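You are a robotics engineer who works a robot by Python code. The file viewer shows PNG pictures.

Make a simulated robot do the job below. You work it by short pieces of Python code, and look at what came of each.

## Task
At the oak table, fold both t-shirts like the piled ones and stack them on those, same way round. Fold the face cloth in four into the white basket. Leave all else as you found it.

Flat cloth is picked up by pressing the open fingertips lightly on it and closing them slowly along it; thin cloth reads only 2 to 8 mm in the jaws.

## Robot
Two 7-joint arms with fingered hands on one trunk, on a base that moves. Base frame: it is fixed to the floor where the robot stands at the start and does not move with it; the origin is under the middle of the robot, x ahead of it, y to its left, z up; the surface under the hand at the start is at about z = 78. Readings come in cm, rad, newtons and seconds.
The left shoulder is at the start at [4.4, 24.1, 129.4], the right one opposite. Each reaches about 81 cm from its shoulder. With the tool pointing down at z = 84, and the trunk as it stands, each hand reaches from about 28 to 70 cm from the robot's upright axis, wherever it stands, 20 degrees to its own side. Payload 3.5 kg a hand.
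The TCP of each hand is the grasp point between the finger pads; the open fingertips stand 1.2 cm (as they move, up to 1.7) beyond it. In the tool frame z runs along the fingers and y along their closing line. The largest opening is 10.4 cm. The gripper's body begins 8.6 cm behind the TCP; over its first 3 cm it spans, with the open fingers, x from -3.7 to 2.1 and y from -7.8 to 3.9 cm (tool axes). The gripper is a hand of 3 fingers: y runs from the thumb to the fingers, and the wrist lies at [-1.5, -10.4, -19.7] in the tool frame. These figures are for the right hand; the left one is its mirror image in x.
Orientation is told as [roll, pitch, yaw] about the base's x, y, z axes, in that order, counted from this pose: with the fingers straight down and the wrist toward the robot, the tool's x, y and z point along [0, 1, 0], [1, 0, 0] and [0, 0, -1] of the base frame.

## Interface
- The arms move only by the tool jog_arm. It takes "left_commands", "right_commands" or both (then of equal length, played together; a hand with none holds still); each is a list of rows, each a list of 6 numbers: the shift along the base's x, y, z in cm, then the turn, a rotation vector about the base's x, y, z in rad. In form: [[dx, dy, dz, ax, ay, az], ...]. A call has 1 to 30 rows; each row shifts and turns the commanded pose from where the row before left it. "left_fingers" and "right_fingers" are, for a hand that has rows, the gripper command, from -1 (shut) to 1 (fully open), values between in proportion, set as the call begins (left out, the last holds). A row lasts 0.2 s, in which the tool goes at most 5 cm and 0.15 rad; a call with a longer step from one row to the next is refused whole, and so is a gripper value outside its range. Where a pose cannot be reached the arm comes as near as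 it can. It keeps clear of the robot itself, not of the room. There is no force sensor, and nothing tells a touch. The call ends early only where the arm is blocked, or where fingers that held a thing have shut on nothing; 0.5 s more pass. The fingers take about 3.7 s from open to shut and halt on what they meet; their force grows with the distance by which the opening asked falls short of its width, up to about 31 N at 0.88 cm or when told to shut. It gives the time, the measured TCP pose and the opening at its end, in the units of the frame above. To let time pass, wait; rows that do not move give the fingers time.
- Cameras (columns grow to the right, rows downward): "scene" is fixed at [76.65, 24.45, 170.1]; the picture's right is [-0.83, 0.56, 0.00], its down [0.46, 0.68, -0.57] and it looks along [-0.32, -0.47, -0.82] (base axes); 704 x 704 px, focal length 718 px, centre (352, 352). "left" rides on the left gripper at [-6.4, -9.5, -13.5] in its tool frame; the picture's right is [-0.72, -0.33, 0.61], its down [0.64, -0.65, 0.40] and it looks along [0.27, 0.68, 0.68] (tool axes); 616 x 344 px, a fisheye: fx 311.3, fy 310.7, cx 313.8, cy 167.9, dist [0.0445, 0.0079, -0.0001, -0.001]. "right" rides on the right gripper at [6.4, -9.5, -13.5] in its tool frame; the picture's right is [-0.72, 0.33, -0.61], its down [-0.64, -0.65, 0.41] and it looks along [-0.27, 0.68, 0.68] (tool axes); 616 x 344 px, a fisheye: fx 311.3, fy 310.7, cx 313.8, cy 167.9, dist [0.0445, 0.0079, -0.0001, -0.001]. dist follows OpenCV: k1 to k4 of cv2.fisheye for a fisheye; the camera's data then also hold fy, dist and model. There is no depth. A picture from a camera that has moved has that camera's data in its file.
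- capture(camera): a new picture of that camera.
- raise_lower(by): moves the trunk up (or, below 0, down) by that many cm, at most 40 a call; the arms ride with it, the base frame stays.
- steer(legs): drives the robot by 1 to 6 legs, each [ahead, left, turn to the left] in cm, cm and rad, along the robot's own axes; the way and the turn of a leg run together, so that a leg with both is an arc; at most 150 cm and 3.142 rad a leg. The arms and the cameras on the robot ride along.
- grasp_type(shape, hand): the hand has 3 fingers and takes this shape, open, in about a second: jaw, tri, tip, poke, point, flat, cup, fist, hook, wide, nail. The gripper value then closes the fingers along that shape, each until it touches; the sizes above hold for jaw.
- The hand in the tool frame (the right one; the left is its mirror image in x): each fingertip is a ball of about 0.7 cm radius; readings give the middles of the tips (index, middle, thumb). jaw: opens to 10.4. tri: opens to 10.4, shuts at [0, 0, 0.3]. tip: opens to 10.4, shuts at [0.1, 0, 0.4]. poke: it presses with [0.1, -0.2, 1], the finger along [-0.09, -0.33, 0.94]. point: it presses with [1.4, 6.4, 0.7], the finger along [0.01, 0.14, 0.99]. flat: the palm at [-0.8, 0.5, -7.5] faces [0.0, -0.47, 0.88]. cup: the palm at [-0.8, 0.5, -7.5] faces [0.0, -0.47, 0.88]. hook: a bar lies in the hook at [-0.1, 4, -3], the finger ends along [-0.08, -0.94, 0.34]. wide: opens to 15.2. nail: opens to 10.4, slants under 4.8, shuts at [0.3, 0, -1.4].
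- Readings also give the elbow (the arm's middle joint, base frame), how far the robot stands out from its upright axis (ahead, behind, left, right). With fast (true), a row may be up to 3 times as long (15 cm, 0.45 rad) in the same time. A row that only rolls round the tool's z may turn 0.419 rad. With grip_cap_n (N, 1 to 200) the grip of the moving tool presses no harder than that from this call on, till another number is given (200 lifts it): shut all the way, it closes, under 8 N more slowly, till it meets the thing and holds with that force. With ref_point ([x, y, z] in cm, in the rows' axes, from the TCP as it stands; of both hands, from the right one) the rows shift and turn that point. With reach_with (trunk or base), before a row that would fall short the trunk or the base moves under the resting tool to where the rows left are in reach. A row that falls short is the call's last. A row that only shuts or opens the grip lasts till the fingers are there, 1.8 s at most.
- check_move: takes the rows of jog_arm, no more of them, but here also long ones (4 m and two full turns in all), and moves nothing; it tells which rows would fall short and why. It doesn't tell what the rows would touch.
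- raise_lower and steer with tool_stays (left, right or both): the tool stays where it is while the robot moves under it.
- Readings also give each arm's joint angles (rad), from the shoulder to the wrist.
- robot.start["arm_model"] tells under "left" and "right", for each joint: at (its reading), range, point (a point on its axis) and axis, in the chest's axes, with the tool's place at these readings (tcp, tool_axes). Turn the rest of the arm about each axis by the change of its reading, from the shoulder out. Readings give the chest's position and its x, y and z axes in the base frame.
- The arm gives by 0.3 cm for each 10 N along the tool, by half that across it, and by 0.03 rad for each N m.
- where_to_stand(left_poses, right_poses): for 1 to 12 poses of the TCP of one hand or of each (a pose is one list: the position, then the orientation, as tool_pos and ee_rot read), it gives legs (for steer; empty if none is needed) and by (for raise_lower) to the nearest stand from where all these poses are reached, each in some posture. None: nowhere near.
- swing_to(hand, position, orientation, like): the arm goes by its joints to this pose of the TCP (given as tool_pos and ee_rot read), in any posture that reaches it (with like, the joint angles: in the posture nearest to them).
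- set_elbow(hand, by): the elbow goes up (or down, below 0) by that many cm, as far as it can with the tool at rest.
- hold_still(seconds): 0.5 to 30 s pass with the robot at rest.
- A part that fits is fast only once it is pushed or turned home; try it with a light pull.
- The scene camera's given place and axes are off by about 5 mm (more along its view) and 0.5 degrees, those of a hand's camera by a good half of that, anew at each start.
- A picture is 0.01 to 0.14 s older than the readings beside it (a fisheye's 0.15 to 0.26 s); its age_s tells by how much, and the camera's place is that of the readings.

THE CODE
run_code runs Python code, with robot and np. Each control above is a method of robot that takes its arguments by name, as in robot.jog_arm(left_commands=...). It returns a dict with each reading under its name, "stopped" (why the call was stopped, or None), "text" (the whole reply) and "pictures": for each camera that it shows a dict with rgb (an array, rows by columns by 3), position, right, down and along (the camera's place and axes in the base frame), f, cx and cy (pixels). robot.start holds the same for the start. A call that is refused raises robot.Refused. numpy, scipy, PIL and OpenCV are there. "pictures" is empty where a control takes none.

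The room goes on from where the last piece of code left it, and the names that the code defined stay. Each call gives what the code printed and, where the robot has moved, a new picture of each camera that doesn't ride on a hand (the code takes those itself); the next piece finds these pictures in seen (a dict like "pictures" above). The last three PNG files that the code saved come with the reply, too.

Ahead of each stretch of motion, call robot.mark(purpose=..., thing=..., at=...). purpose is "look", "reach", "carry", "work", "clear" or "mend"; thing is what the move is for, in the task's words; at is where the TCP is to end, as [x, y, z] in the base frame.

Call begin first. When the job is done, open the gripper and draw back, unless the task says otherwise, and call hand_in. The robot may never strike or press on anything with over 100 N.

Request:
begin()

```text
The code runs in /workdir/runs/start0.
time_s: 0.0
left_tool_pos: [46.79, -5.97, 113.1]
left_ee_rot: [0.0, 0.0, 0.0]
left_opening: 10.37
left_shape: jaw
left_fingertips: [[-0.57, 5.8, 0.28], [1.05, 5.87, 0.39], [-0.06, -5.87, 0.23]]
left_joint angles: [1.614, 0.068, -1.436, 1.684, 0.911, -1.703, 1.525]
left_elbow: [34.7, 23.2, 129.1]
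right_tool_pos: [25.62, -38.63, 95.36]
right_ee_rot: [-0.003, -0.002, 0.003]
right_opening: 10.37
right_shape: jaw
right_fingertips: [[0.58, 5.75, 0.27], [-1.12, 5.89, 0.4], [0.07, -5.97, 0.17]]
right_joint angles: [-0.89, 0.682, 0.62, 2.491, 0.721, -1.023, 0.265]
right_elbow: [-12.5, -44.4, 114.6]
trunk travel left (down, up): [-39.0, 36.4]
robot x, y, heading: [0.18, 0.03, -0.001]
stands out: [54.0, 24.0, 30.0, 52.0]
chest position: [2.41, 0.0, 129.57]
chest axes: [[0.9978, 0.0, -0.0669], [0.0, 1.0, 0.0], [0.0669, 0.0, 0.9978]]
at 0 s; pictures: scene
```

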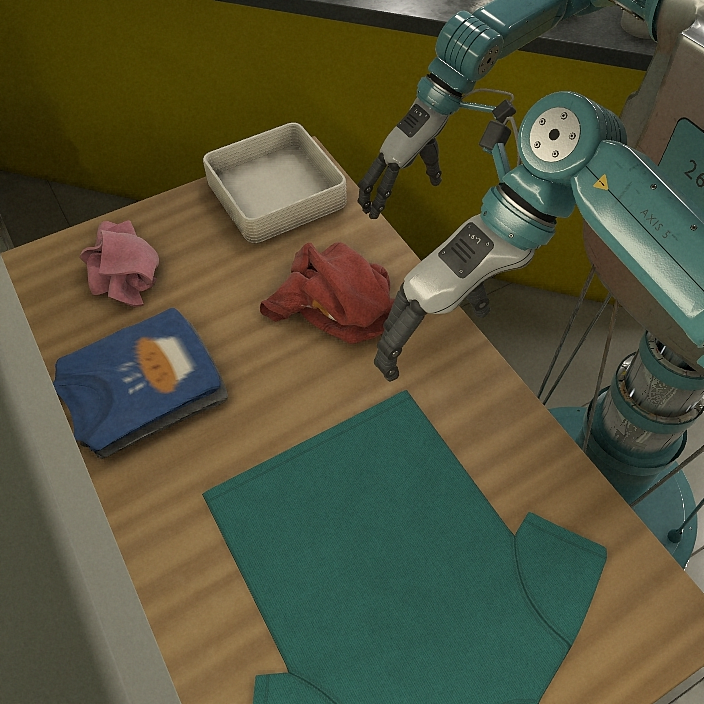

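```python
import cv2, json
from PIL import Image
S=robot.start
print({k:v for k,v in S.items() if k not in('pictures','text')})
for k,p in S['pictures'].items(): print(k,{a:b for a,b in p.items() if a!='rgb'})
L=robot.capture(camera='left'); R=robot.capture(camera='right')
pl=L['pictures']['left']; pr=R['pictures']['right']
print({a:b for a,b in pl.items() if a!='rgb'})
Image.fromarray(np.vstack([pl['rgb'],pr['rgb']])).resize((1232,1376),Image.LANCZOS).save('h.png')
sc=S['pictures']['scene']
Image.fromarray(sc['rgb']).resize((1408,1408),Image.LANCZOS).save('s.png')
```

```text
{'stopped': None, 'time_s': 0.0, 'left_tool_pos': [46.79, -5.97, 113.1], 'left_ee_rot': [0.0, 0.0, 0.0], 'left_opening': 10.37, 'left_shape': 'jaw', 'left_fingertips': [[-0.57, 5.8, 0.28], [1.05, 5.87, 0.39], [-0.06, -5.87, 0.23]], 'left_joint angles': [1.614, 0.068, -1.436, 1.684, 0.911, -1.703, 1.525], 'left_elbow': [34.7, 23.2, 129.1], 'right_tool_pos': [25.62, -38.63, 95.36], 'right_ee_rot': [-0.003, -0.002, 0.003], 'right_opening': 10.37, 'right_shape': 'jaw', 'right_fingertips': [[0.58, 5.75, 0.27], [-1.12, 5.89, 0.4], [0.07, -5.97, 0.17]], 'right_joint angles': [-0.89, 0.682, 0.62, 2.491, 0.721, -1.023, 0.265], 'right_elbow': [-12.5, -44.4, 114.6], 'trunk travel left (down, up)': [-39.0, 36.4], 'robot x, y, heading': [0.18, 0.03, -0.001], 'stands out': [54.0, 24.0, 30.0, 52.0], 'chest position': [2.41, 0.0, 129.57], 'chest axes': [[0.9978, 0.0, -0.0669], [0.0, 1.0, 0.0], [0.0669, 0.0, 0.9978]], 'arm_model': {'left': {'at': [1.61478, 0.06754, -1.43658, 1.68442, 0.91141, -1.70379, 1.52472], 'range': [[-1.15192, 2.96706], [-0.40143, 2.56563], [-2.56563, 2.56563], [0.03491, 2.51327], [-2.86234, 2.86234], [-2.00713, 2.00713], [-3.00197, 3.00197]], 'point': [[2.0, 17.35, 0.0], [2.0, 24.05, 0.0],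 [11.02, 24.66, 0.4], [32.24, 23.25, 1.72], [34.64, 14.3, 3.05], [33.64, -4.45, 5.53], [37.24, -4.45, 1.36]], 'axis': [[0.0, -1.0, 0.0], [-0.044, 0.0, 0.999], [-0.9968, -0.0675, -0.0439], [0.0526, -0.1335, -0.9897], [0.0524, 0.99, -0.1307], [-0.756, -0.0462, -0.653], [-0.6537, 0.0006, 0.7568]], 'slides': [False, False, False, False, False, False, False], 'tcp': [45.38, -5.97, -13.46], 'tool_axes': [[0.0003, 1.0, -0.0006], [0.9978, -0.0002, 0.0666], [0.0666, -0.0006, -0.9978]]}, 'right': {'at': [-0.88959, 0.68207, 0.61977, 2.49076, 0.721, -1.02241, 0.26599], 'range': [[-1.15192, 2.96706], [-0.40143, 2.56563], [-2.56563, 2.56563], [0.03491, 2.51327], [-2.86234, 2.86234], [-2.00713, 2.00713], [-3.00197, 3.00197]], 'point': [[2.0, -17.35, 0.0], [2.0, -24.05, 0.0], [-3.46, -29.76, -4.42], [-13.9, -44.36, -15.9], [-4.55, -44.45, -16.37], [13.67, -40.13, -13.62], [17.28, -40.13, -17.77]], 'axis': [[0.0, -1.0, 0.0], [-0.6297, 0.0, 0.7768], [-0.6031, -0.6303, -0.4888], [0.0329, -0.632, 0.7743], [0.9627, 0.2283, 0.1455], [0.2021, -0.9636, 0.1751], [0.6555, 0.0002, -0.7552]], 'slides': [False, False, False, False, False, False, False], 'tcp': [25.45, -38.63, -32.58], 'tool_axes': [[-0.0037, 1.0, -0.0029], [0.9976, 0.0039, 0.069], [0.0691, -0.0026, -0.9976]]}}}
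scene {'position': array([ 76.65,  24.45, 170.1 ]), 'right': array([-0.8316,  0.5554,  0.    ]), 'down': array([ 0.4564,  0.6833, -0.57  ]), 'along': array([-0.3166, -0.474 , -0.8217]), 'f': 717.9, 'cx': 352.0, 'cy': 352.0, 'age_s': 0.025}
right {'position': array([ 16.08, -32.13, 108.8 ]), 'right': array([ 0.3265, -0.7169,  0.616 ]), 'down': array([-0.65  , -0.6435, -0.4043]), 'along': array([ 0.6862, -0.2684, -0.6761]), 'f': 311.3, 'cx': 313.8, 'cy': 167.9, 'fy': 310.7, 'dist': array([ 0.0445,  0.0079, -0.0001, -0.001 ]), 'model': 'fisheye', 'age_s': 0.214}
left {'position': array([ 37.28, -12.44, 126.62]), 'right': array([-0.3275, -0.719 , -0.6131]), 'down': array([-0.6517,  0.6417, -0.4044]), 'along': array([ 0.6841,  0.2672, -0.6787]), 'f': 311.3, 'cx': 313.8, 'cy': 167.9, 'fy': 310.7, 'dist': array([ 0.0445,  0.0079, -0.0001, -0.001 ]), 'model': 'fisheye', 'age_s': 0.209}
{'position': array([ 37.28, -12.44, 126.62]), 'right': array([-0.3275, -0.719 , -0.6131]), 'down': array([-0.6517,  0.6417, -0.4044]), 'along': array([ 0.6841,  0.2672, -0.6787]), 'f': 311.3, 'cx': 313.8, 'cy': 167.9, 'fy': 310.7, 'dist': array([ 0.0445,  0.0079, -0.0001, -0.001 ]), 'model': 'fisheye', 'age_s': 0.209}
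at 0 s; pictures: h.png, s.png
```

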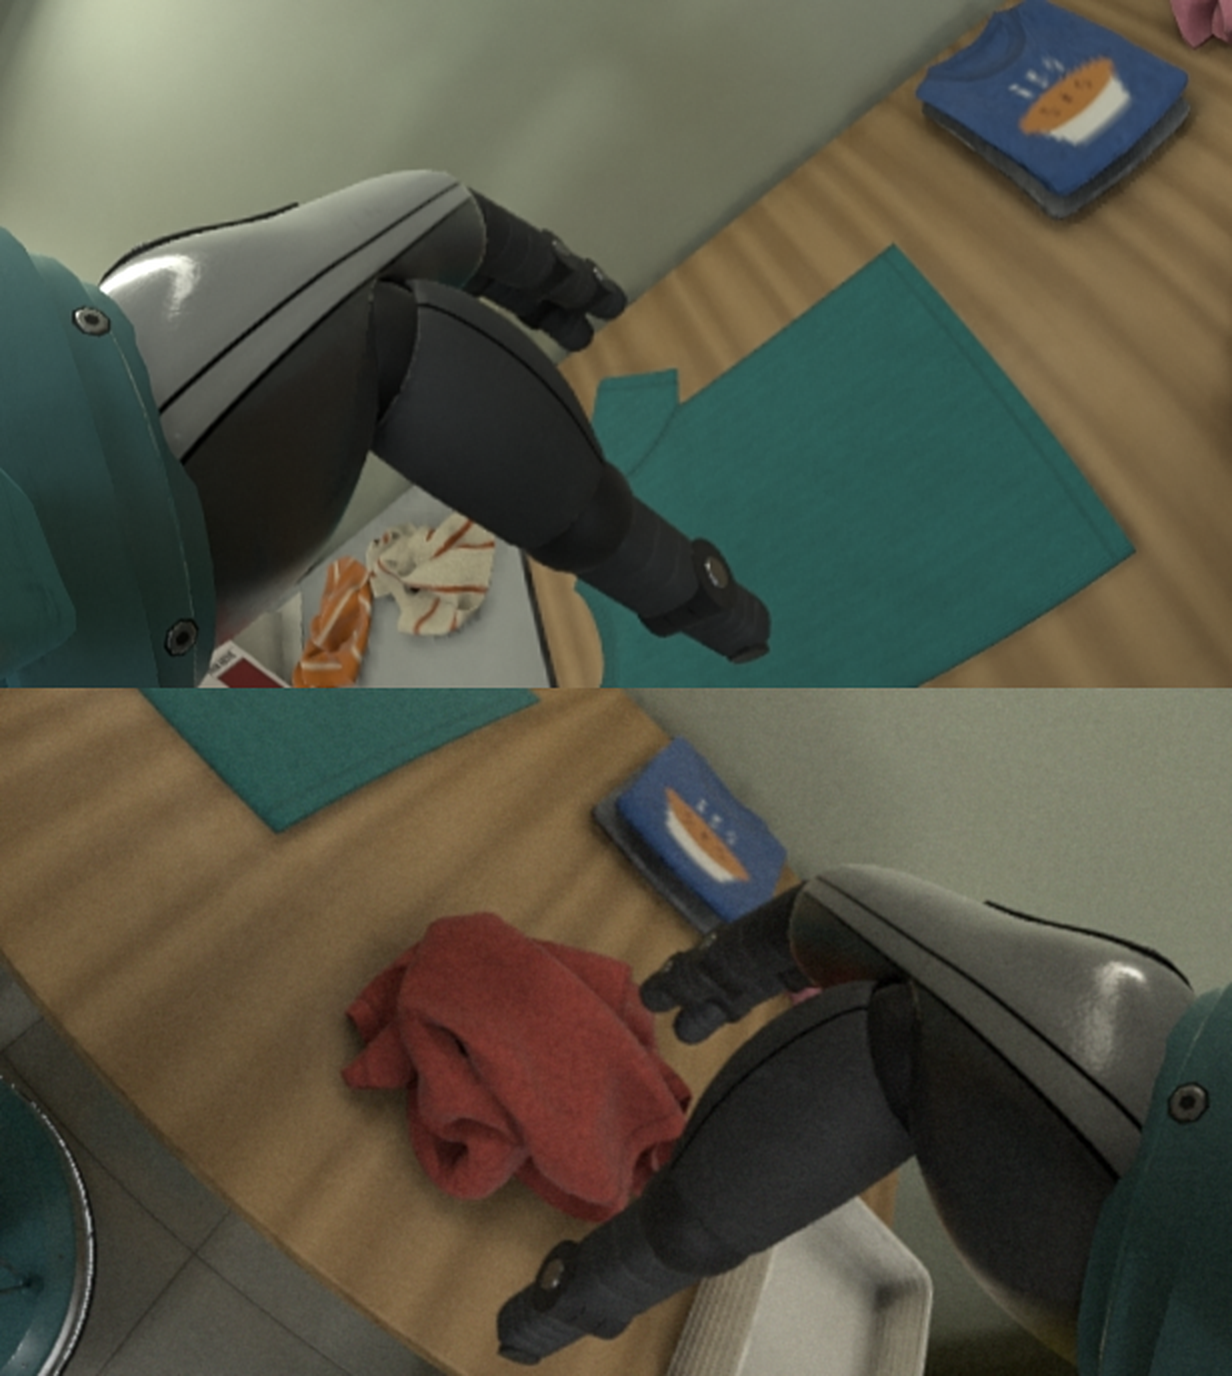

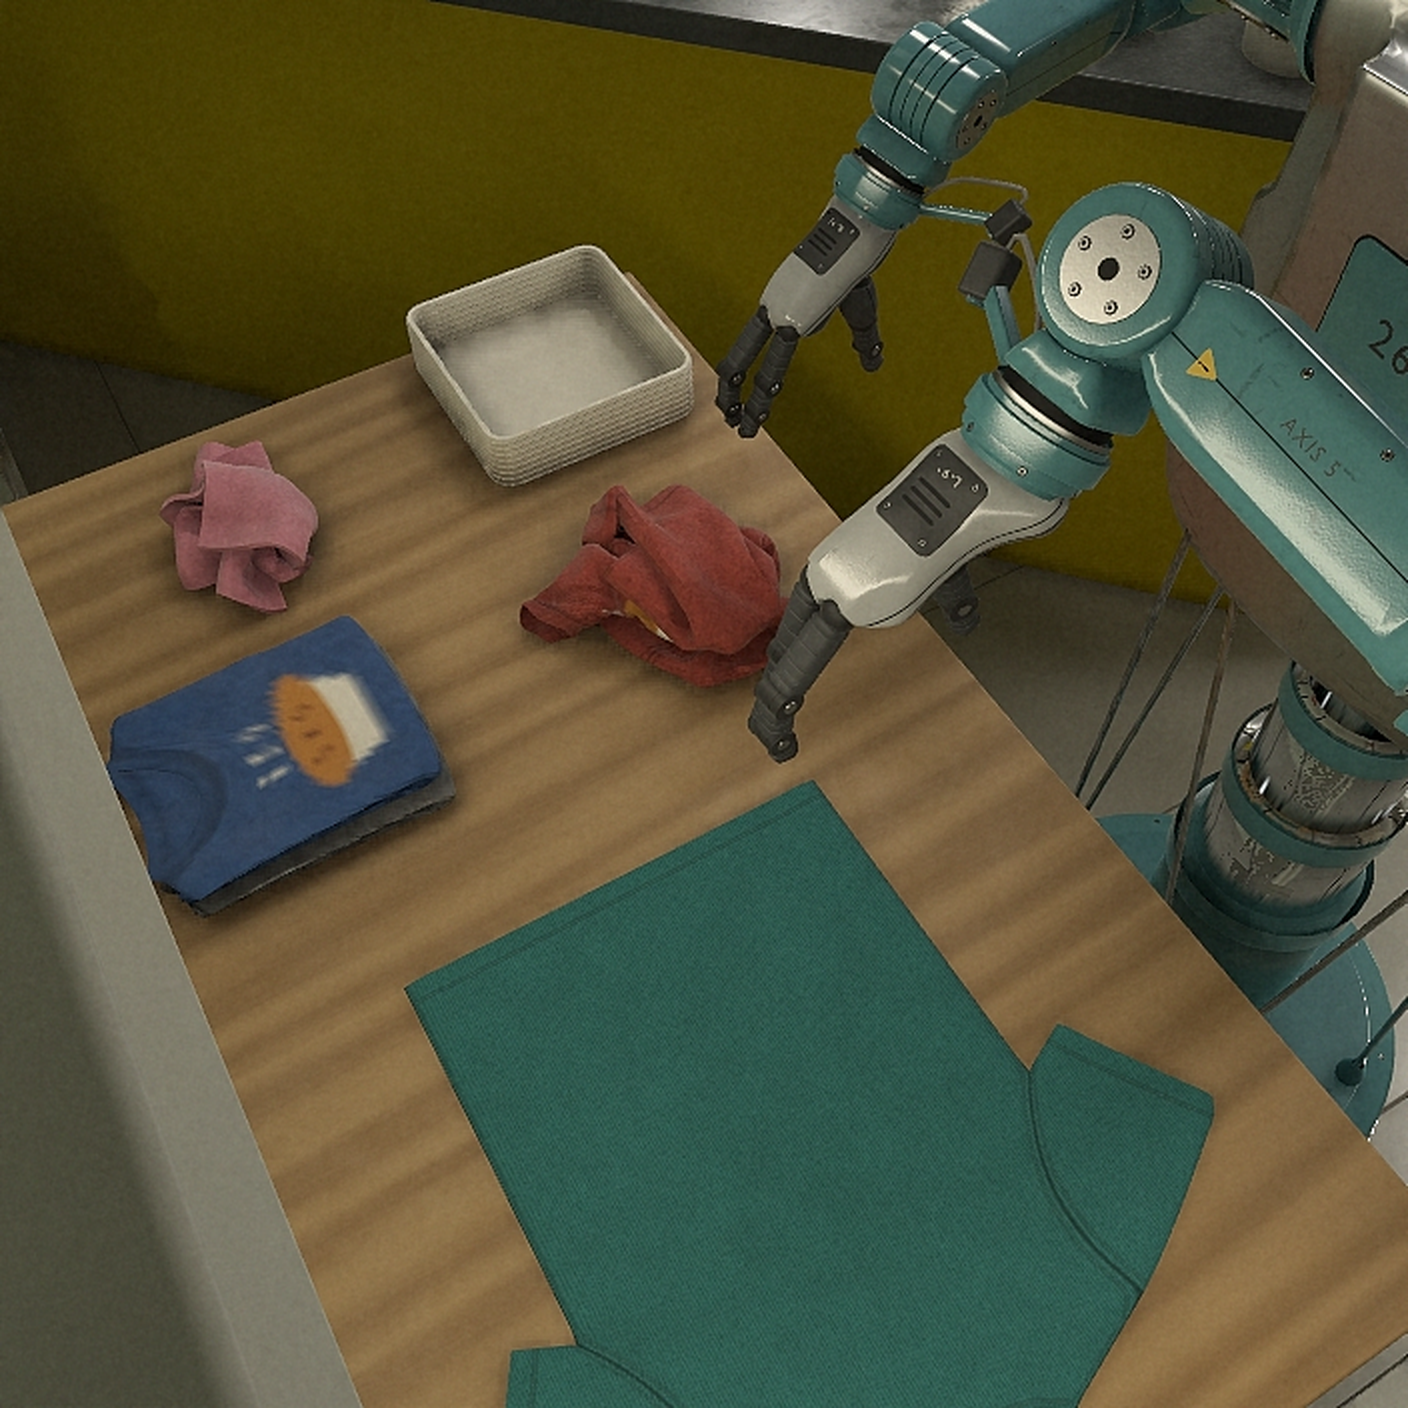

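```python
from PIL import ImageDraw
def proj(p,P):
    P=np.asarray(P,float); d=P-p['position']
    x=d@p['right']; y=d@p['down']; z=d@p['along']
    if p.get('model')=='fisheye':
        r=np.hypot(x,y); th=np.arctan2(r,z); k=p['dist']
        td=th*(1+k[0]*th**2+k[1]*th**4+k[2]*th**6+k[3]*th**8)
        s=td/np.maximum(r,1e-9)
        u=p['cx']+p['f']*x*s; v=p['cy']+p['fy']*y*s
        u=np.where(th<1.4,u,-1e4)
        return np.stack([u,v],-1)
    u=p['cx']+p['f']*x/z; v=p['cy']+p['f']*y/z
    return np.stack([np.where(z>0,u,-1e4),v],-1)
def ray(p,u,v):
    if p.get('model')=='fisheye':
        a=(u-p['cx'])/p['f']; b=(v-p['cy'])/p['fy']; td=np.hypot(a,b); th=td;k=p['dist']
        for i in range(20): th=td/(1+k[0]*th**2+k[1]*th**4+k[2]*th**6+k[3]*th**8)
        s=np.sin(th)/max(td,1e-9); d=a*s*p['right']+b*s*p['down']+np.cos(th)*p['along']
    else:
        d=(u-p['cx'])/p['f']*p['right']+(v-p['cy'])/p['f']*p['down']+p['along']
    return d/np.linalg.norm(d)
def hit(p,u,v,z=78):
    d=ray(p,u,v); return p['position']+d*(z-p['position'][2])/d[2]
def tri(obs):
    A=np.zeros((3,3));b=np.zeros(3)
    for p,u,v in obs:
        d=ray(p,u,v); M=np.eye(3)-np.outer(d,d); A+=M;b+=M@p['position']
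    X=np.linalg.solve(A,b)
    return X,[np.round(proj(p,X)-[u,v],1) for p,u,v in obs]
def top(p,name=None,z=78,xr=(10,100),yr=(-80,70),s=9,grid=10,pts=None,gain=1.25):
    xs=np.arange(xr[1],xr[0],-1/s); ys=np.arange(yr[1],yr[0],-1/s)
    Y,X=np.meshgrid(ys,xs)
    uv=proj(p,np.stack([X,Y,np.full_like(X,z)],-1)).astype(np.float32)
    im=cv2.remap(p['rgb'],uv[...,0],uv[...,1],cv2.INTER_CUBIC)
    im=np.clip(im.astype(float)*gain,0,255).astype(np.uint8)
    I=Image.fromarray(im); D=ImageDraw.Draw(I,'RGBA')
    if grid:
        for x in np.arange(np.ceil(xr[0]/grid)*grid,xr[1]+.1,grid):
            r=(xr[1]-x)*s; D.line([(0,r),(I.width,r)],fill=(255,255,255,60)); D.text((2,r-11),'x%g'%x,fill=(255,255,0))
        for y in np.arange(np.ceil(yr[0]/grid)*grid,yr[1]+.1,grid):
            c=(yr[1]-y)*s; D.line([(c,0),(c,I.height)],fill=(255,255,255,60)); D.text((c+2,2),'y%g'%y,fill=(255,255,0))
    if pts is not None:
        for q in pts:
            c=(yr[1]-q[1])*s; r=(xr[1]-q[0])*s; D.ellipse([c-3,r-3,c+3,r+3],outline=(255,0,255))
    if name: I.save(name)
    return I
top(sc,'t1.png'); top(pl,'t2.png'); top(pr,'t3.png')
print(tri([(sc,407.5,390.5),(pl,567.5,275.5),(pr,139.5,72.5)]))
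print(tri([(sc,202.5,494),(pl,446.5,121.5),(pr,269.5,6.5)]))
print(tri([(sc,255.5,675.5),(pl,339,184.5)]))
```

```text
(array([ 38.66838392, -18.55976481,  78.66138306]), [array([-4.1, -2.5]), array([-2. ,  2.1]), array([-3.2,  0.3])])
(array([ 71.53550875, -20.59992798,  78.67083758]), [array([-2.5, -3. ]), array([-1.5,  1.9]), array([-0.6,  0.4])])
(array([76.98194888,  3.56451243, 78.38462511]), [array([-3.6, -1.8]), array([-0.7,  2.2])])
at 0 s; pictures: t1.png, t2.png, t3.png
```

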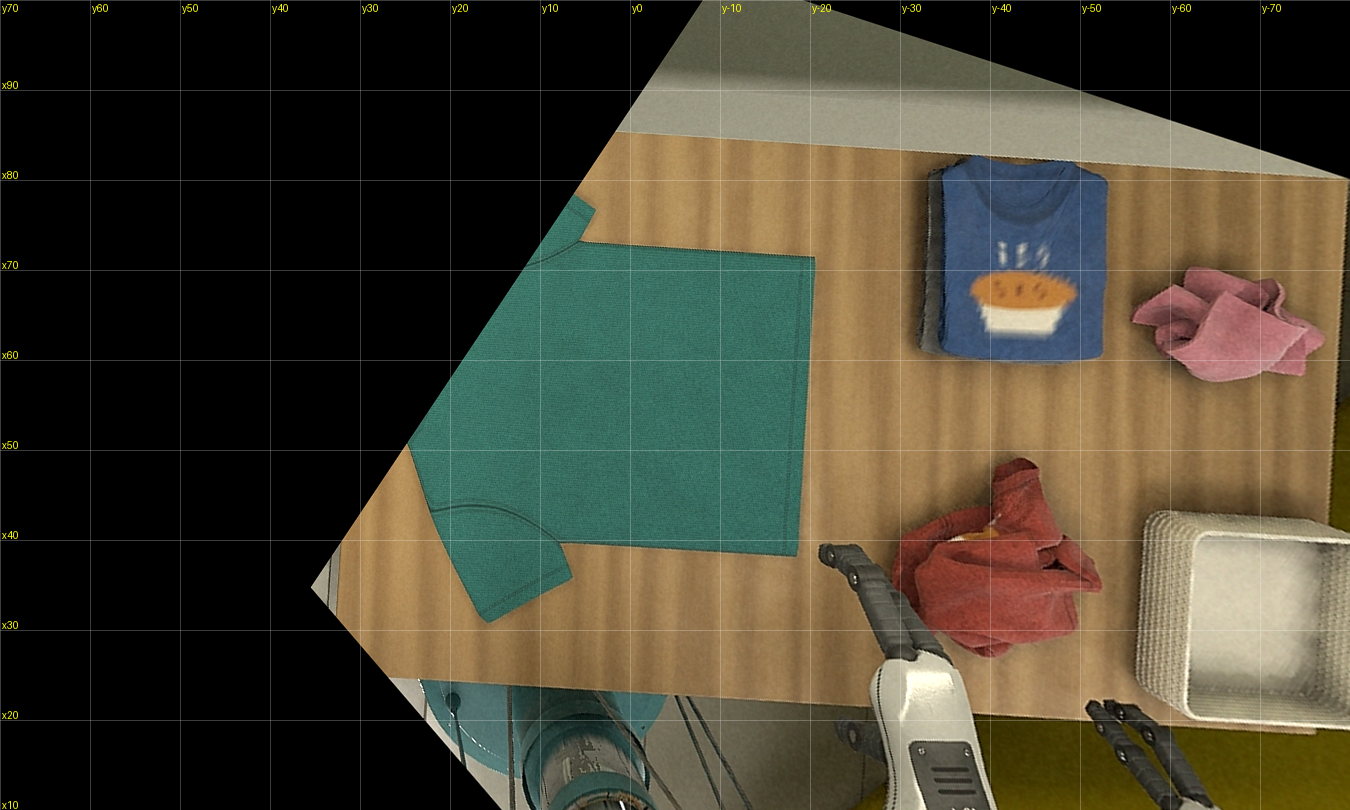

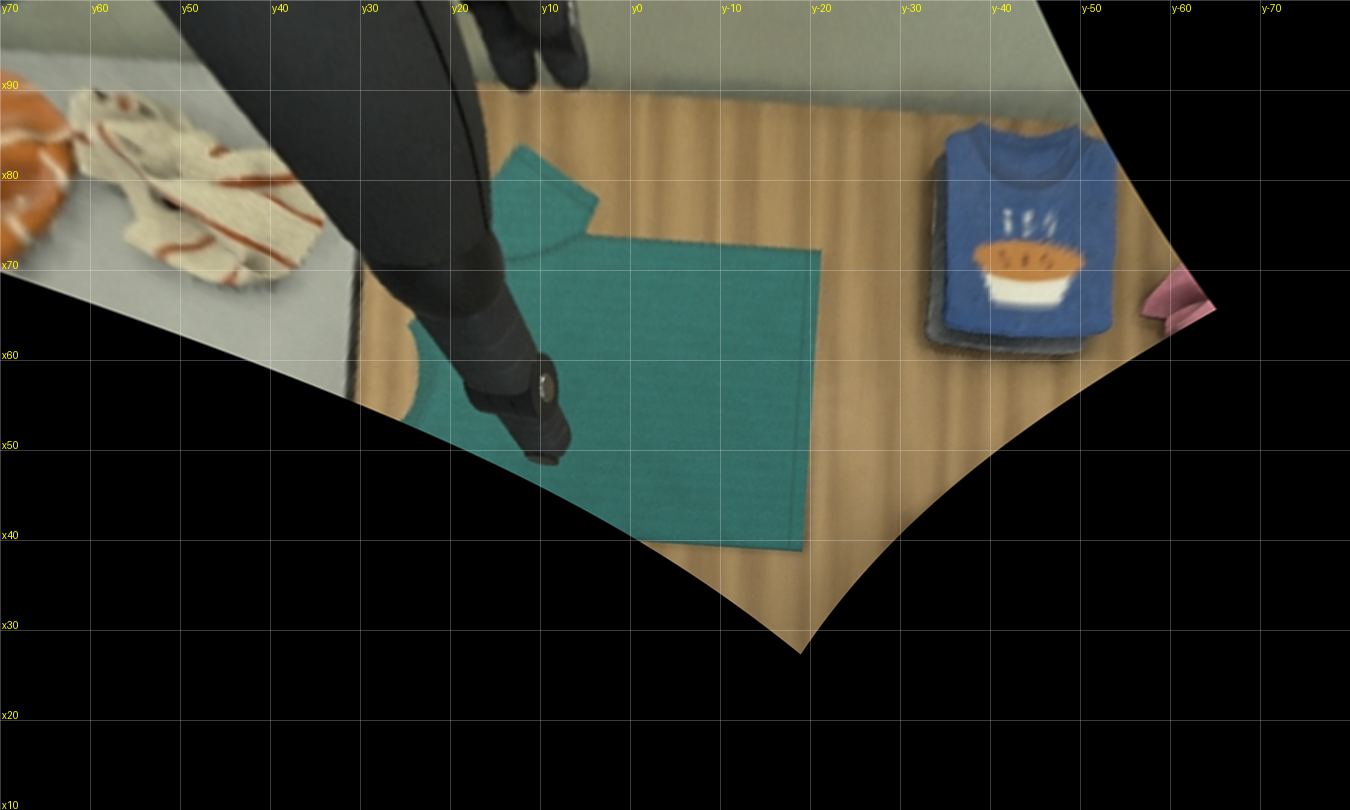

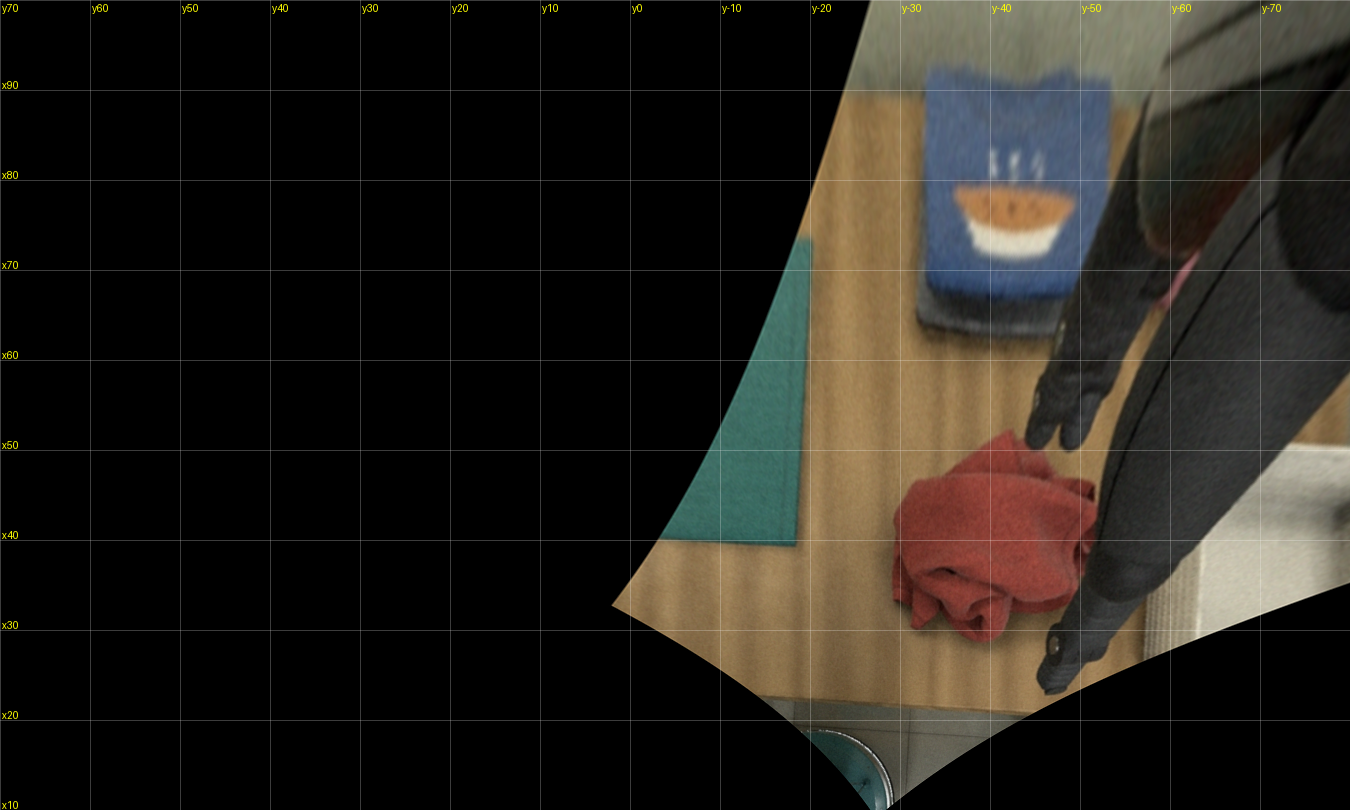

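```python
from scipy.spatial.transform import Rotation as Rot
def crop(p,box,name=None,k=4,gain=1.3):
    im=np.clip(p['rgb'].astype(float)*gain,0,255).astype(np.uint8)
    I=Image.fromarray(im).crop(box).resize(((box[2]-box[0])*k,(box[3]-box[1])*k),Image.LANCZOS)
    D=ImageDraw.Draw(I)
    for u in range((box[0]//20+1)*20,box[2],20): D.line([((u+.5-box[0])*k,0),((u+.5-box[0])*k,6)],fill='yellow'); D.text(((u-box[0])*k+4,4),str(u),fill='yellow')
    for v in range((box[1]//20+1)*20,box[3],20): D.line([(0,(v+.5-box[1])*k),(6,(v+.5-box[1])*k)],fill='yellow'); D.text((8,(v-box[1])*k-3),str(v),fill='yellow')
    if name: I.save(name)
    return I
crop(sc,(30,200,420,480),'a.png',k=4)
crop(pl,(430,0,616,130),'b.png',k=7)
crop(pr,(150,0,420,280),'c.png',k=4)
for P in ([[80,12,79,0,0,0]],[[70,-17,79,0,0,0]]),([[34,14,79,0,0,0]],[[40,-17,79,0,0,0]]),([[80,12,79,0,0,0],[34,14,79,0,0,0]],[[70,-17,79,0,0,0],[40,-17,79,0,0,0]]):
    r=robot.where_to_stand(left_poses=P[0],right_poses=P[1]); print(r['text'])
print(robot.check_move(left_commands=[[33,18,-34,0,0,0]],right_commands=[[45,21,-16,0,0,0]])['text'])
```

```text
legs: [[15.0, 0.0, 0.0], [0.0, 0.0, -0.262]]
by: -10.0
legs: []
by: 0.0
legs: None
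by: None
left hand would fall short: row 1 (row 1: the arm is stretched; short by 18.7 cm and 0.0 rad; the last pose is in reach with the trunk moved by -35.0 cm; with reach_with the robot looks for a place from which the rows are in reach)
right hand would fall short: row 1 (row 1: the arm is stretched; short by 5.8 cm and 0.0 rad; the last pose is in reach with the trunk moved by -15.0 cm; with reach_with the robot looks for a place from which the rows are in reach)
left fingertips at the last pose, as now bent (base frame): [[85.6, 11.4, 78.8], [85.7, 13.1, 78.7], [73.9, 12.0, 78.9]]
right fingertips at the last pose, as now bent (base frame): [[76.4, -17.0, 79.1], [76.5, -18.7, 79.0], [64.7, -17.7, 79.1]]
at 0 s; pictures: scene, a.png, b.png, c.png
```

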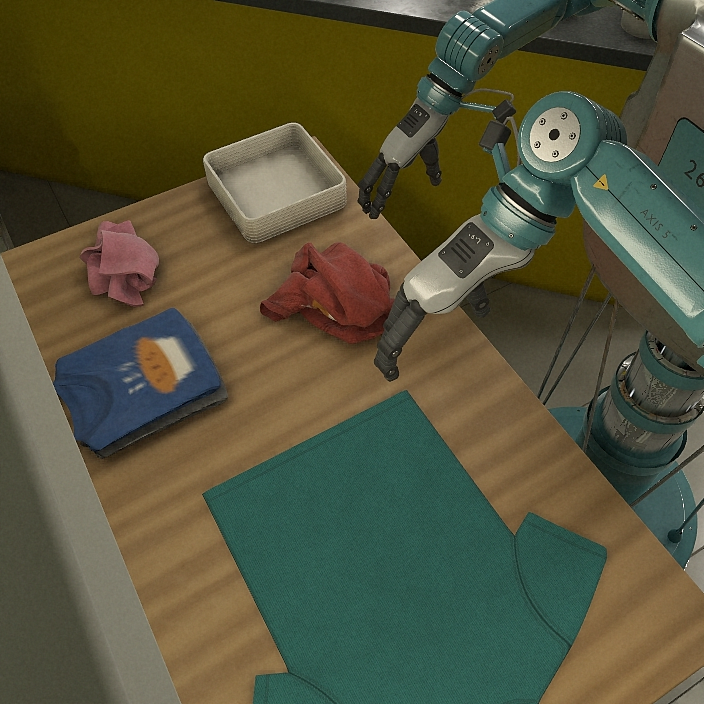

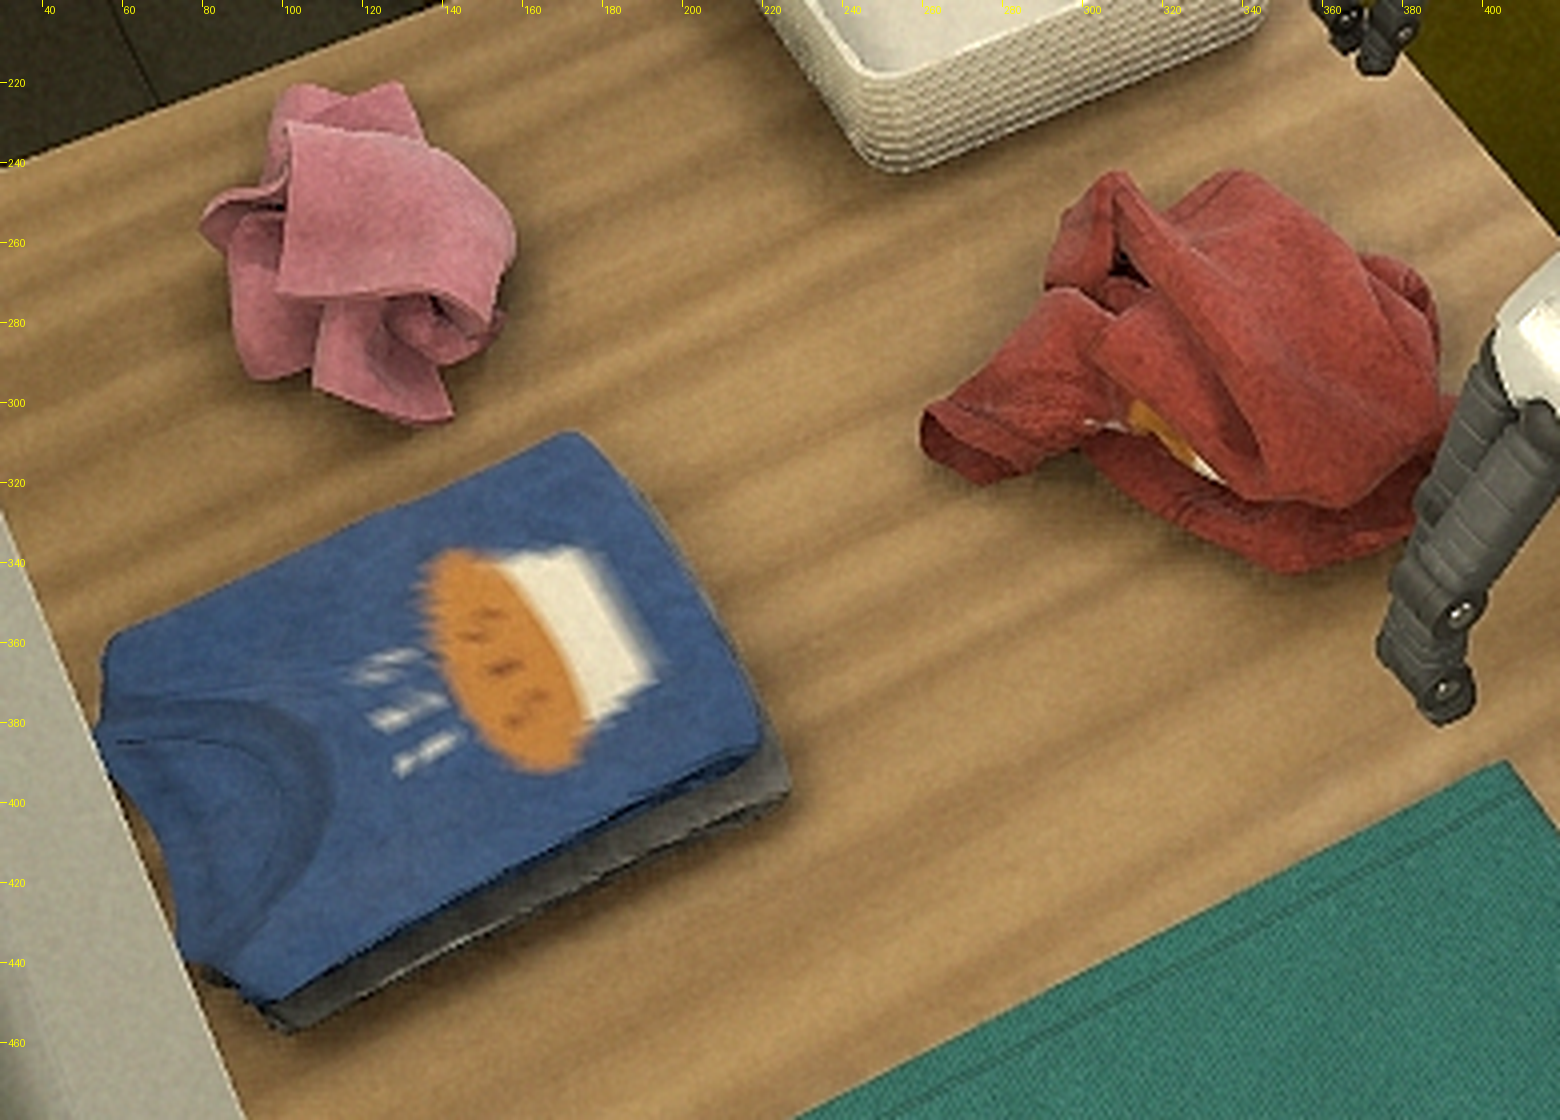

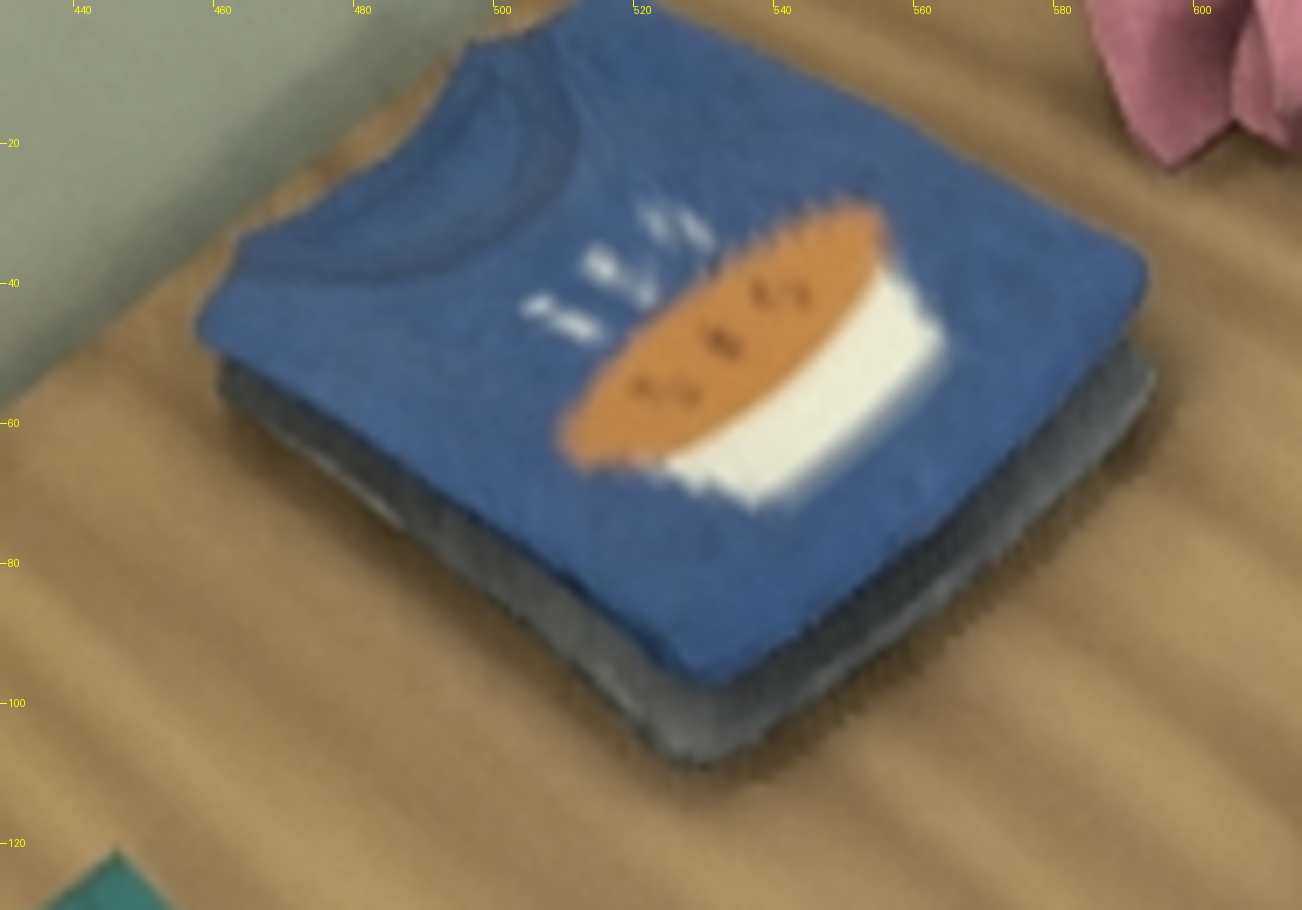

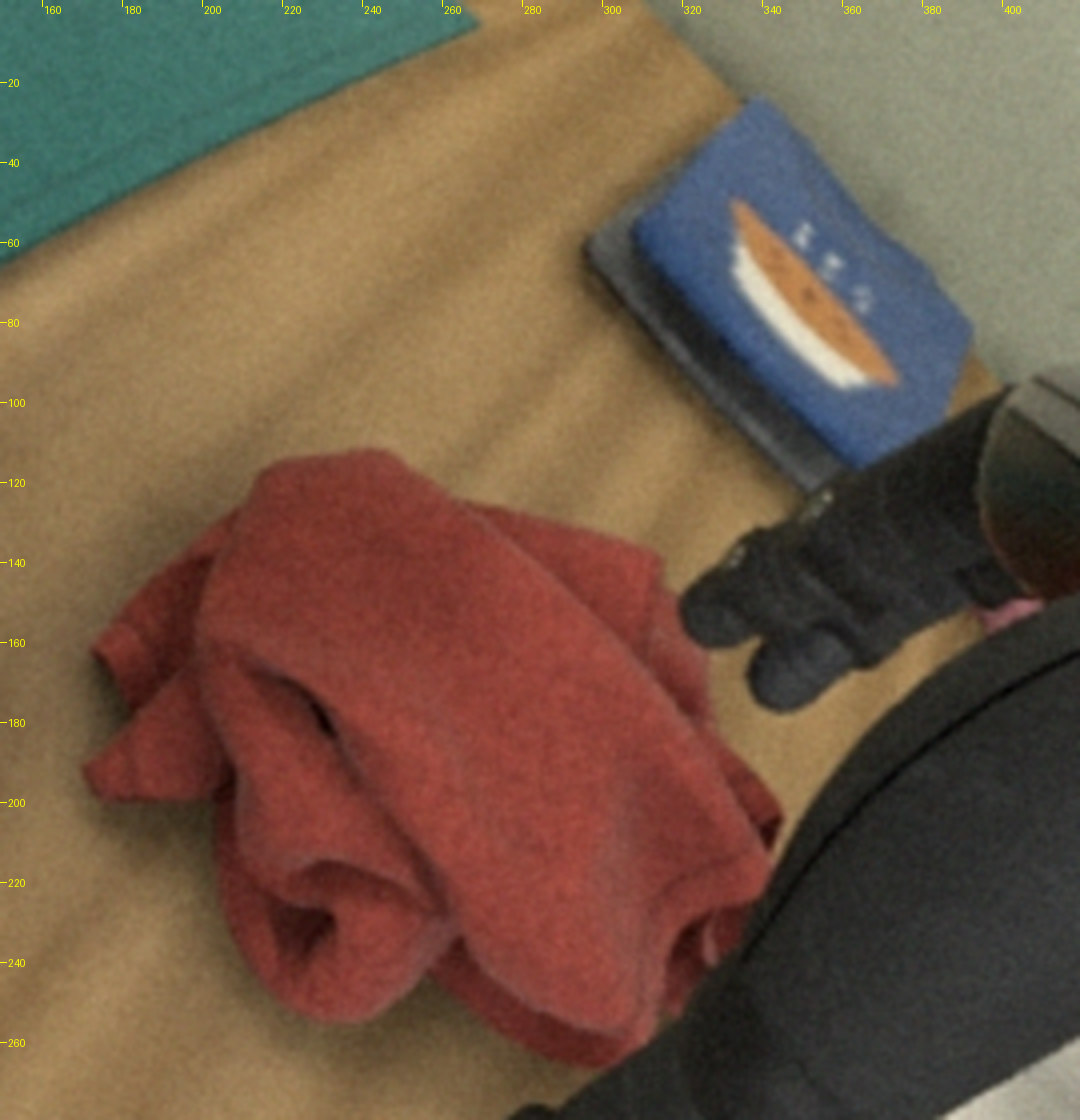

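```python
R0=np.array([[0,1,0],[1,0,0],[0,0,-1.]]).T
def Rm(rpy): return Rot.from_euler('xyz',rpy).as_matrix()@R0
def rpy(R): return Rot.from_matrix(R@R0.T).as_euler('xyz')
def tips(r,h): return np.array(r[h+'_tool_pos'])+np.array(r[h+'_fingertips'])@Rm(r[h+'_ee_rot']).T
for nm,o in dict(nl=[(sc,218,386),(pl,530,96),(pr,308,58)],nr=[(sc,172,308),(pl,593,37)],fl=[(sc,98,449),(pl,458,46),(pr,338,24)],fr=[(sc,56,359),(pr,392,81)],pie=[(sc,154.5,366),(pl,532.5,48.5),(pr,351.3,73)],g=[(sc,226,397),(pl,528,108),(pr,296,62)]).items():
    X,e=tri(o); print(nm,X.round(1),e)
def mark(p,P,box,name,k=5):
    I=crop(p,box,None,k); D=ImageDraw.Draw(I)
    for Q in P:
        u,v=proj(p,Q); rad=0.7*p['f']/np.linalg.norm(Q-p['position'])*k
        c=((u+.5-box[0])*k,(v+.5-box[1])*k); D.ellipse([c[0]-rad,c[1]-rad,c[0]+rad,c[1]+rad],outline='cyan')
    I.save(name)
mark(sc,list(tips(S,'left'))+list(tips(S,'right')),(340,140,520,400),'a.png',5)
mark(pl,tips(S,'left'),(230,100,420,344),'b.png',4)
mark(pr,tips(S,'right'),(200,100,400,344),'c.png',4)
```

```text
nl [ 62.1 -33.   81.6] [array([-1.9, -2.9]), array([-1.4,  2. ]), array([-0.8,  0.2])]
nr [ 61.4 -49.4  82. ] [array([-1.1, -2.3]), array([-1. ,  2.1])]
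fl [ 80.5 -32.8  82.2] [array([-2. , -3.8]), array([-1.8,  2.4]), array([-0.2,  0.6])]
fr [ 79.9 -49.8  82.3] [array([-0.8, -1.4]), array([-1.1, -0.2])]
pie [ 68.3 -40.8  82.2] [array([-1. , -2.5]), array([-1.3,  1.2]), array([-0.6,  0.4])]
g [ 61.7 -31.9  79.6] [array([-2.4, -2.8]), array([-1. ,  2.1]), array([-1., -0.])]
at 0 s; pictures: a.png, b.png, c.png
```

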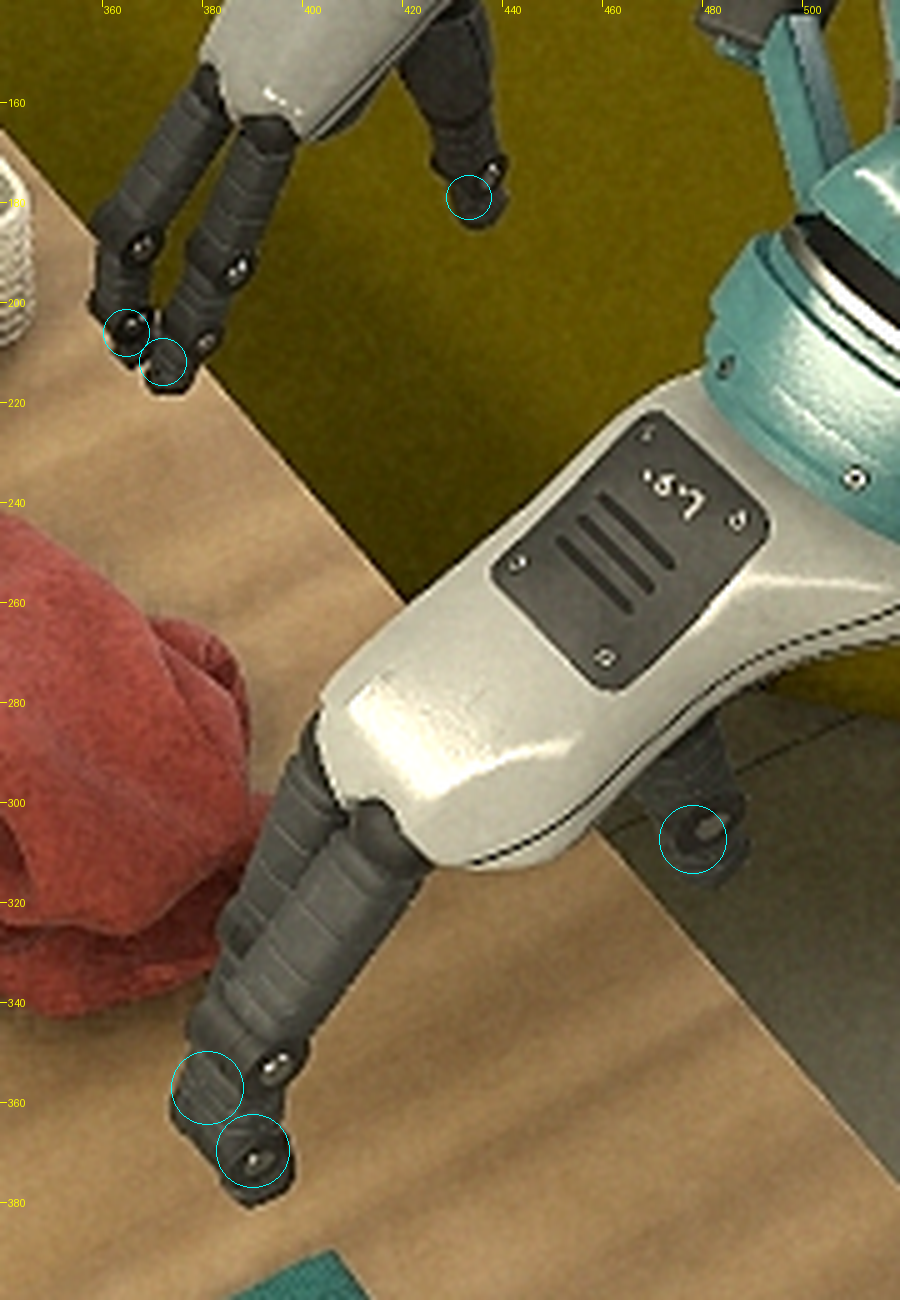

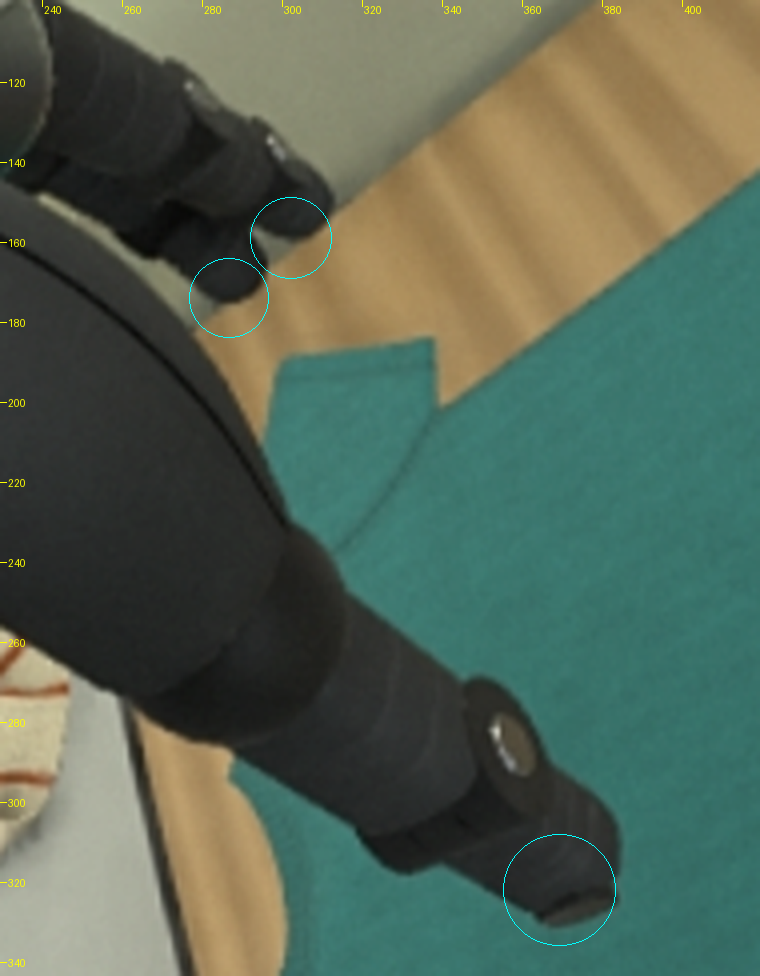

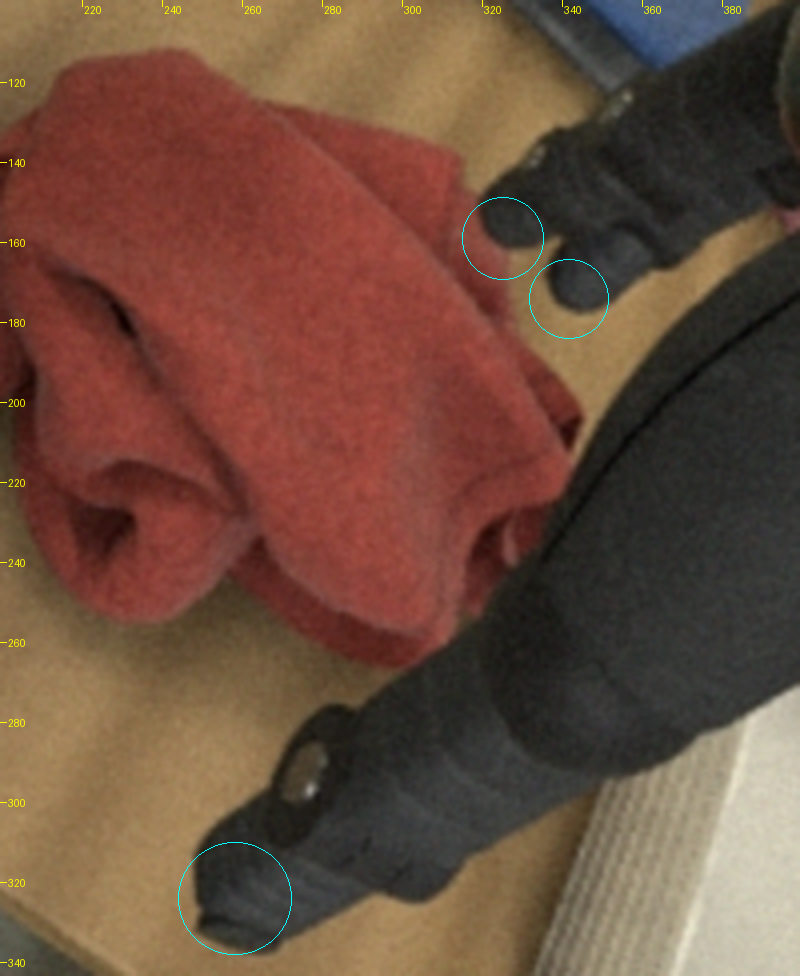

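```python
I=crop(sc,(480,0,704,600),None,2,1.6); D=ImageDraw.Draw(I)
def dp(Q,t,c='cyan'):
    u,v=proj(sc,np.array(Q,float)); q=((u-480)*2,v*2); D.ellipse([q[0]-2,q[1]-2,q[0]+2,q[1]+2],fill=c); D.text((q[0]+3,q[1]),t,fill=c)
for z in range(0,131,10): dp([0.2,0,z],str(z)); dp([12,0,z],str(z),'red')
for a in np.arange(0,6.28,.2): dp([0.2+24*np.cos(a),24*np.sin(a),20],'','yellow')
I.save('a.png')
AM=S['arm_model']
def fk(h,q,full=False):
    m=AM[h]; R=np.eye(3); t=np.zeros(3); pts=[];axs=[]
    for i in range(7):
        p=R@np.array(m['point'][i])+t; a=R@np.array(m['axis'][i]); a=a/np.linalg.norm(a); pts.append(p); axs.append(a)
        Q=Rot.from_rotvec(a*(q[i]-m['at'][i])).as_matrix()
        R=Q@R; t=Q@(t-p)+p
    P=R@np.array(m['tcp'])+t; T=R@np.array(m['tool_axes']).T
    return (P,T,np.array(pts),np.array(axs)) if full else (P,T)
C0=np.array(S['chest position']); CA0=np.array(S['chest axes']).T
for h in('left','right'):
    P,T,pts,axs=fk(h,S[h+'_joint angles'],True); print((CA0@P+C0).round(2),(pts@CA0.T+C0).round(1), (T.T@axs[6]).round(3), (T.T@(pts[5]-P)).round(2))
for x in (62,66,70,74,78,82):
    print(x,robot.check_move(left_commands=[[x-46.8,18,-34,0,0,0]])['text'].split('\n')[0])
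```

```text
[ 46.81  -5.97 113.09] [[  4.4  17.4 129.4]
 [  4.4  24.  129.4]
 [ 13.4  24.7 129.2]
 [ 34.7  23.3 129.1]
 [ 37.2  14.3 130.3]
 [ 36.4  -4.4 132.8]
 [ 39.7  -4.4 128.4]] [-0.    -0.602 -0.799] [  1.51 -10.45 -19.73]
[ 25.6  -38.64  95.35] [[  4.4 -17.4 129.4]
 [  4.4 -24.  129.4]
 [ -1.3 -29.8 125.4]
 [-12.5 -44.4 114.6]
 [ -3.2 -44.4 113.5]
 [ 15.1 -40.1 115.1]
 [ 18.5 -40.1 110.7]] [-0.     0.602  0.799] [ -1.51 -10.45 -19.72]
62 every row is in reach
66 left hand would fall short: row 1 (row 1: the arm is stretched; short by 3.2 cm and 0.0 rad; the last pose is in reach with the trunk moved by -10.0 cm; with reach_with the robot looks for a place from which the rows are in reach)
70 left hand would fall short: row 1 (row 1: the arm is stretched; short by 8.0 cm and 0.0 rad; the last pose is in reach with the trunk moved by -20.0 cm; with reach_with the robot looks for a place from which the rows are in reach)
74 left hand would fall short: row 1 (row 1: the arm is stretched; short by 12.4 cm and 0.0 rad; the last pose is in reach with the trunk moved by -25.0 cm; with reach_with the robot looks for a place from which the rows are in reach)
78 left hand would fall short: row 1 (row 1: the arm is stretched; short by 16.8 cm and 0.0 rad; the last pose is in reach with the trunk moved by -30.0 cm; with reach_with the robot looks for a place from which the rows are in reach)
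82 left hand would fall short: row 1 (row 1: the arm is stretched; short by 21.1 cm and 0.0 rad; the last pose is in reach with the trunk moved by -30.0 cm; with reach_with the robot looks for a place from which the rows are in reach)
at 0 s; pictures: scene, a.png
```

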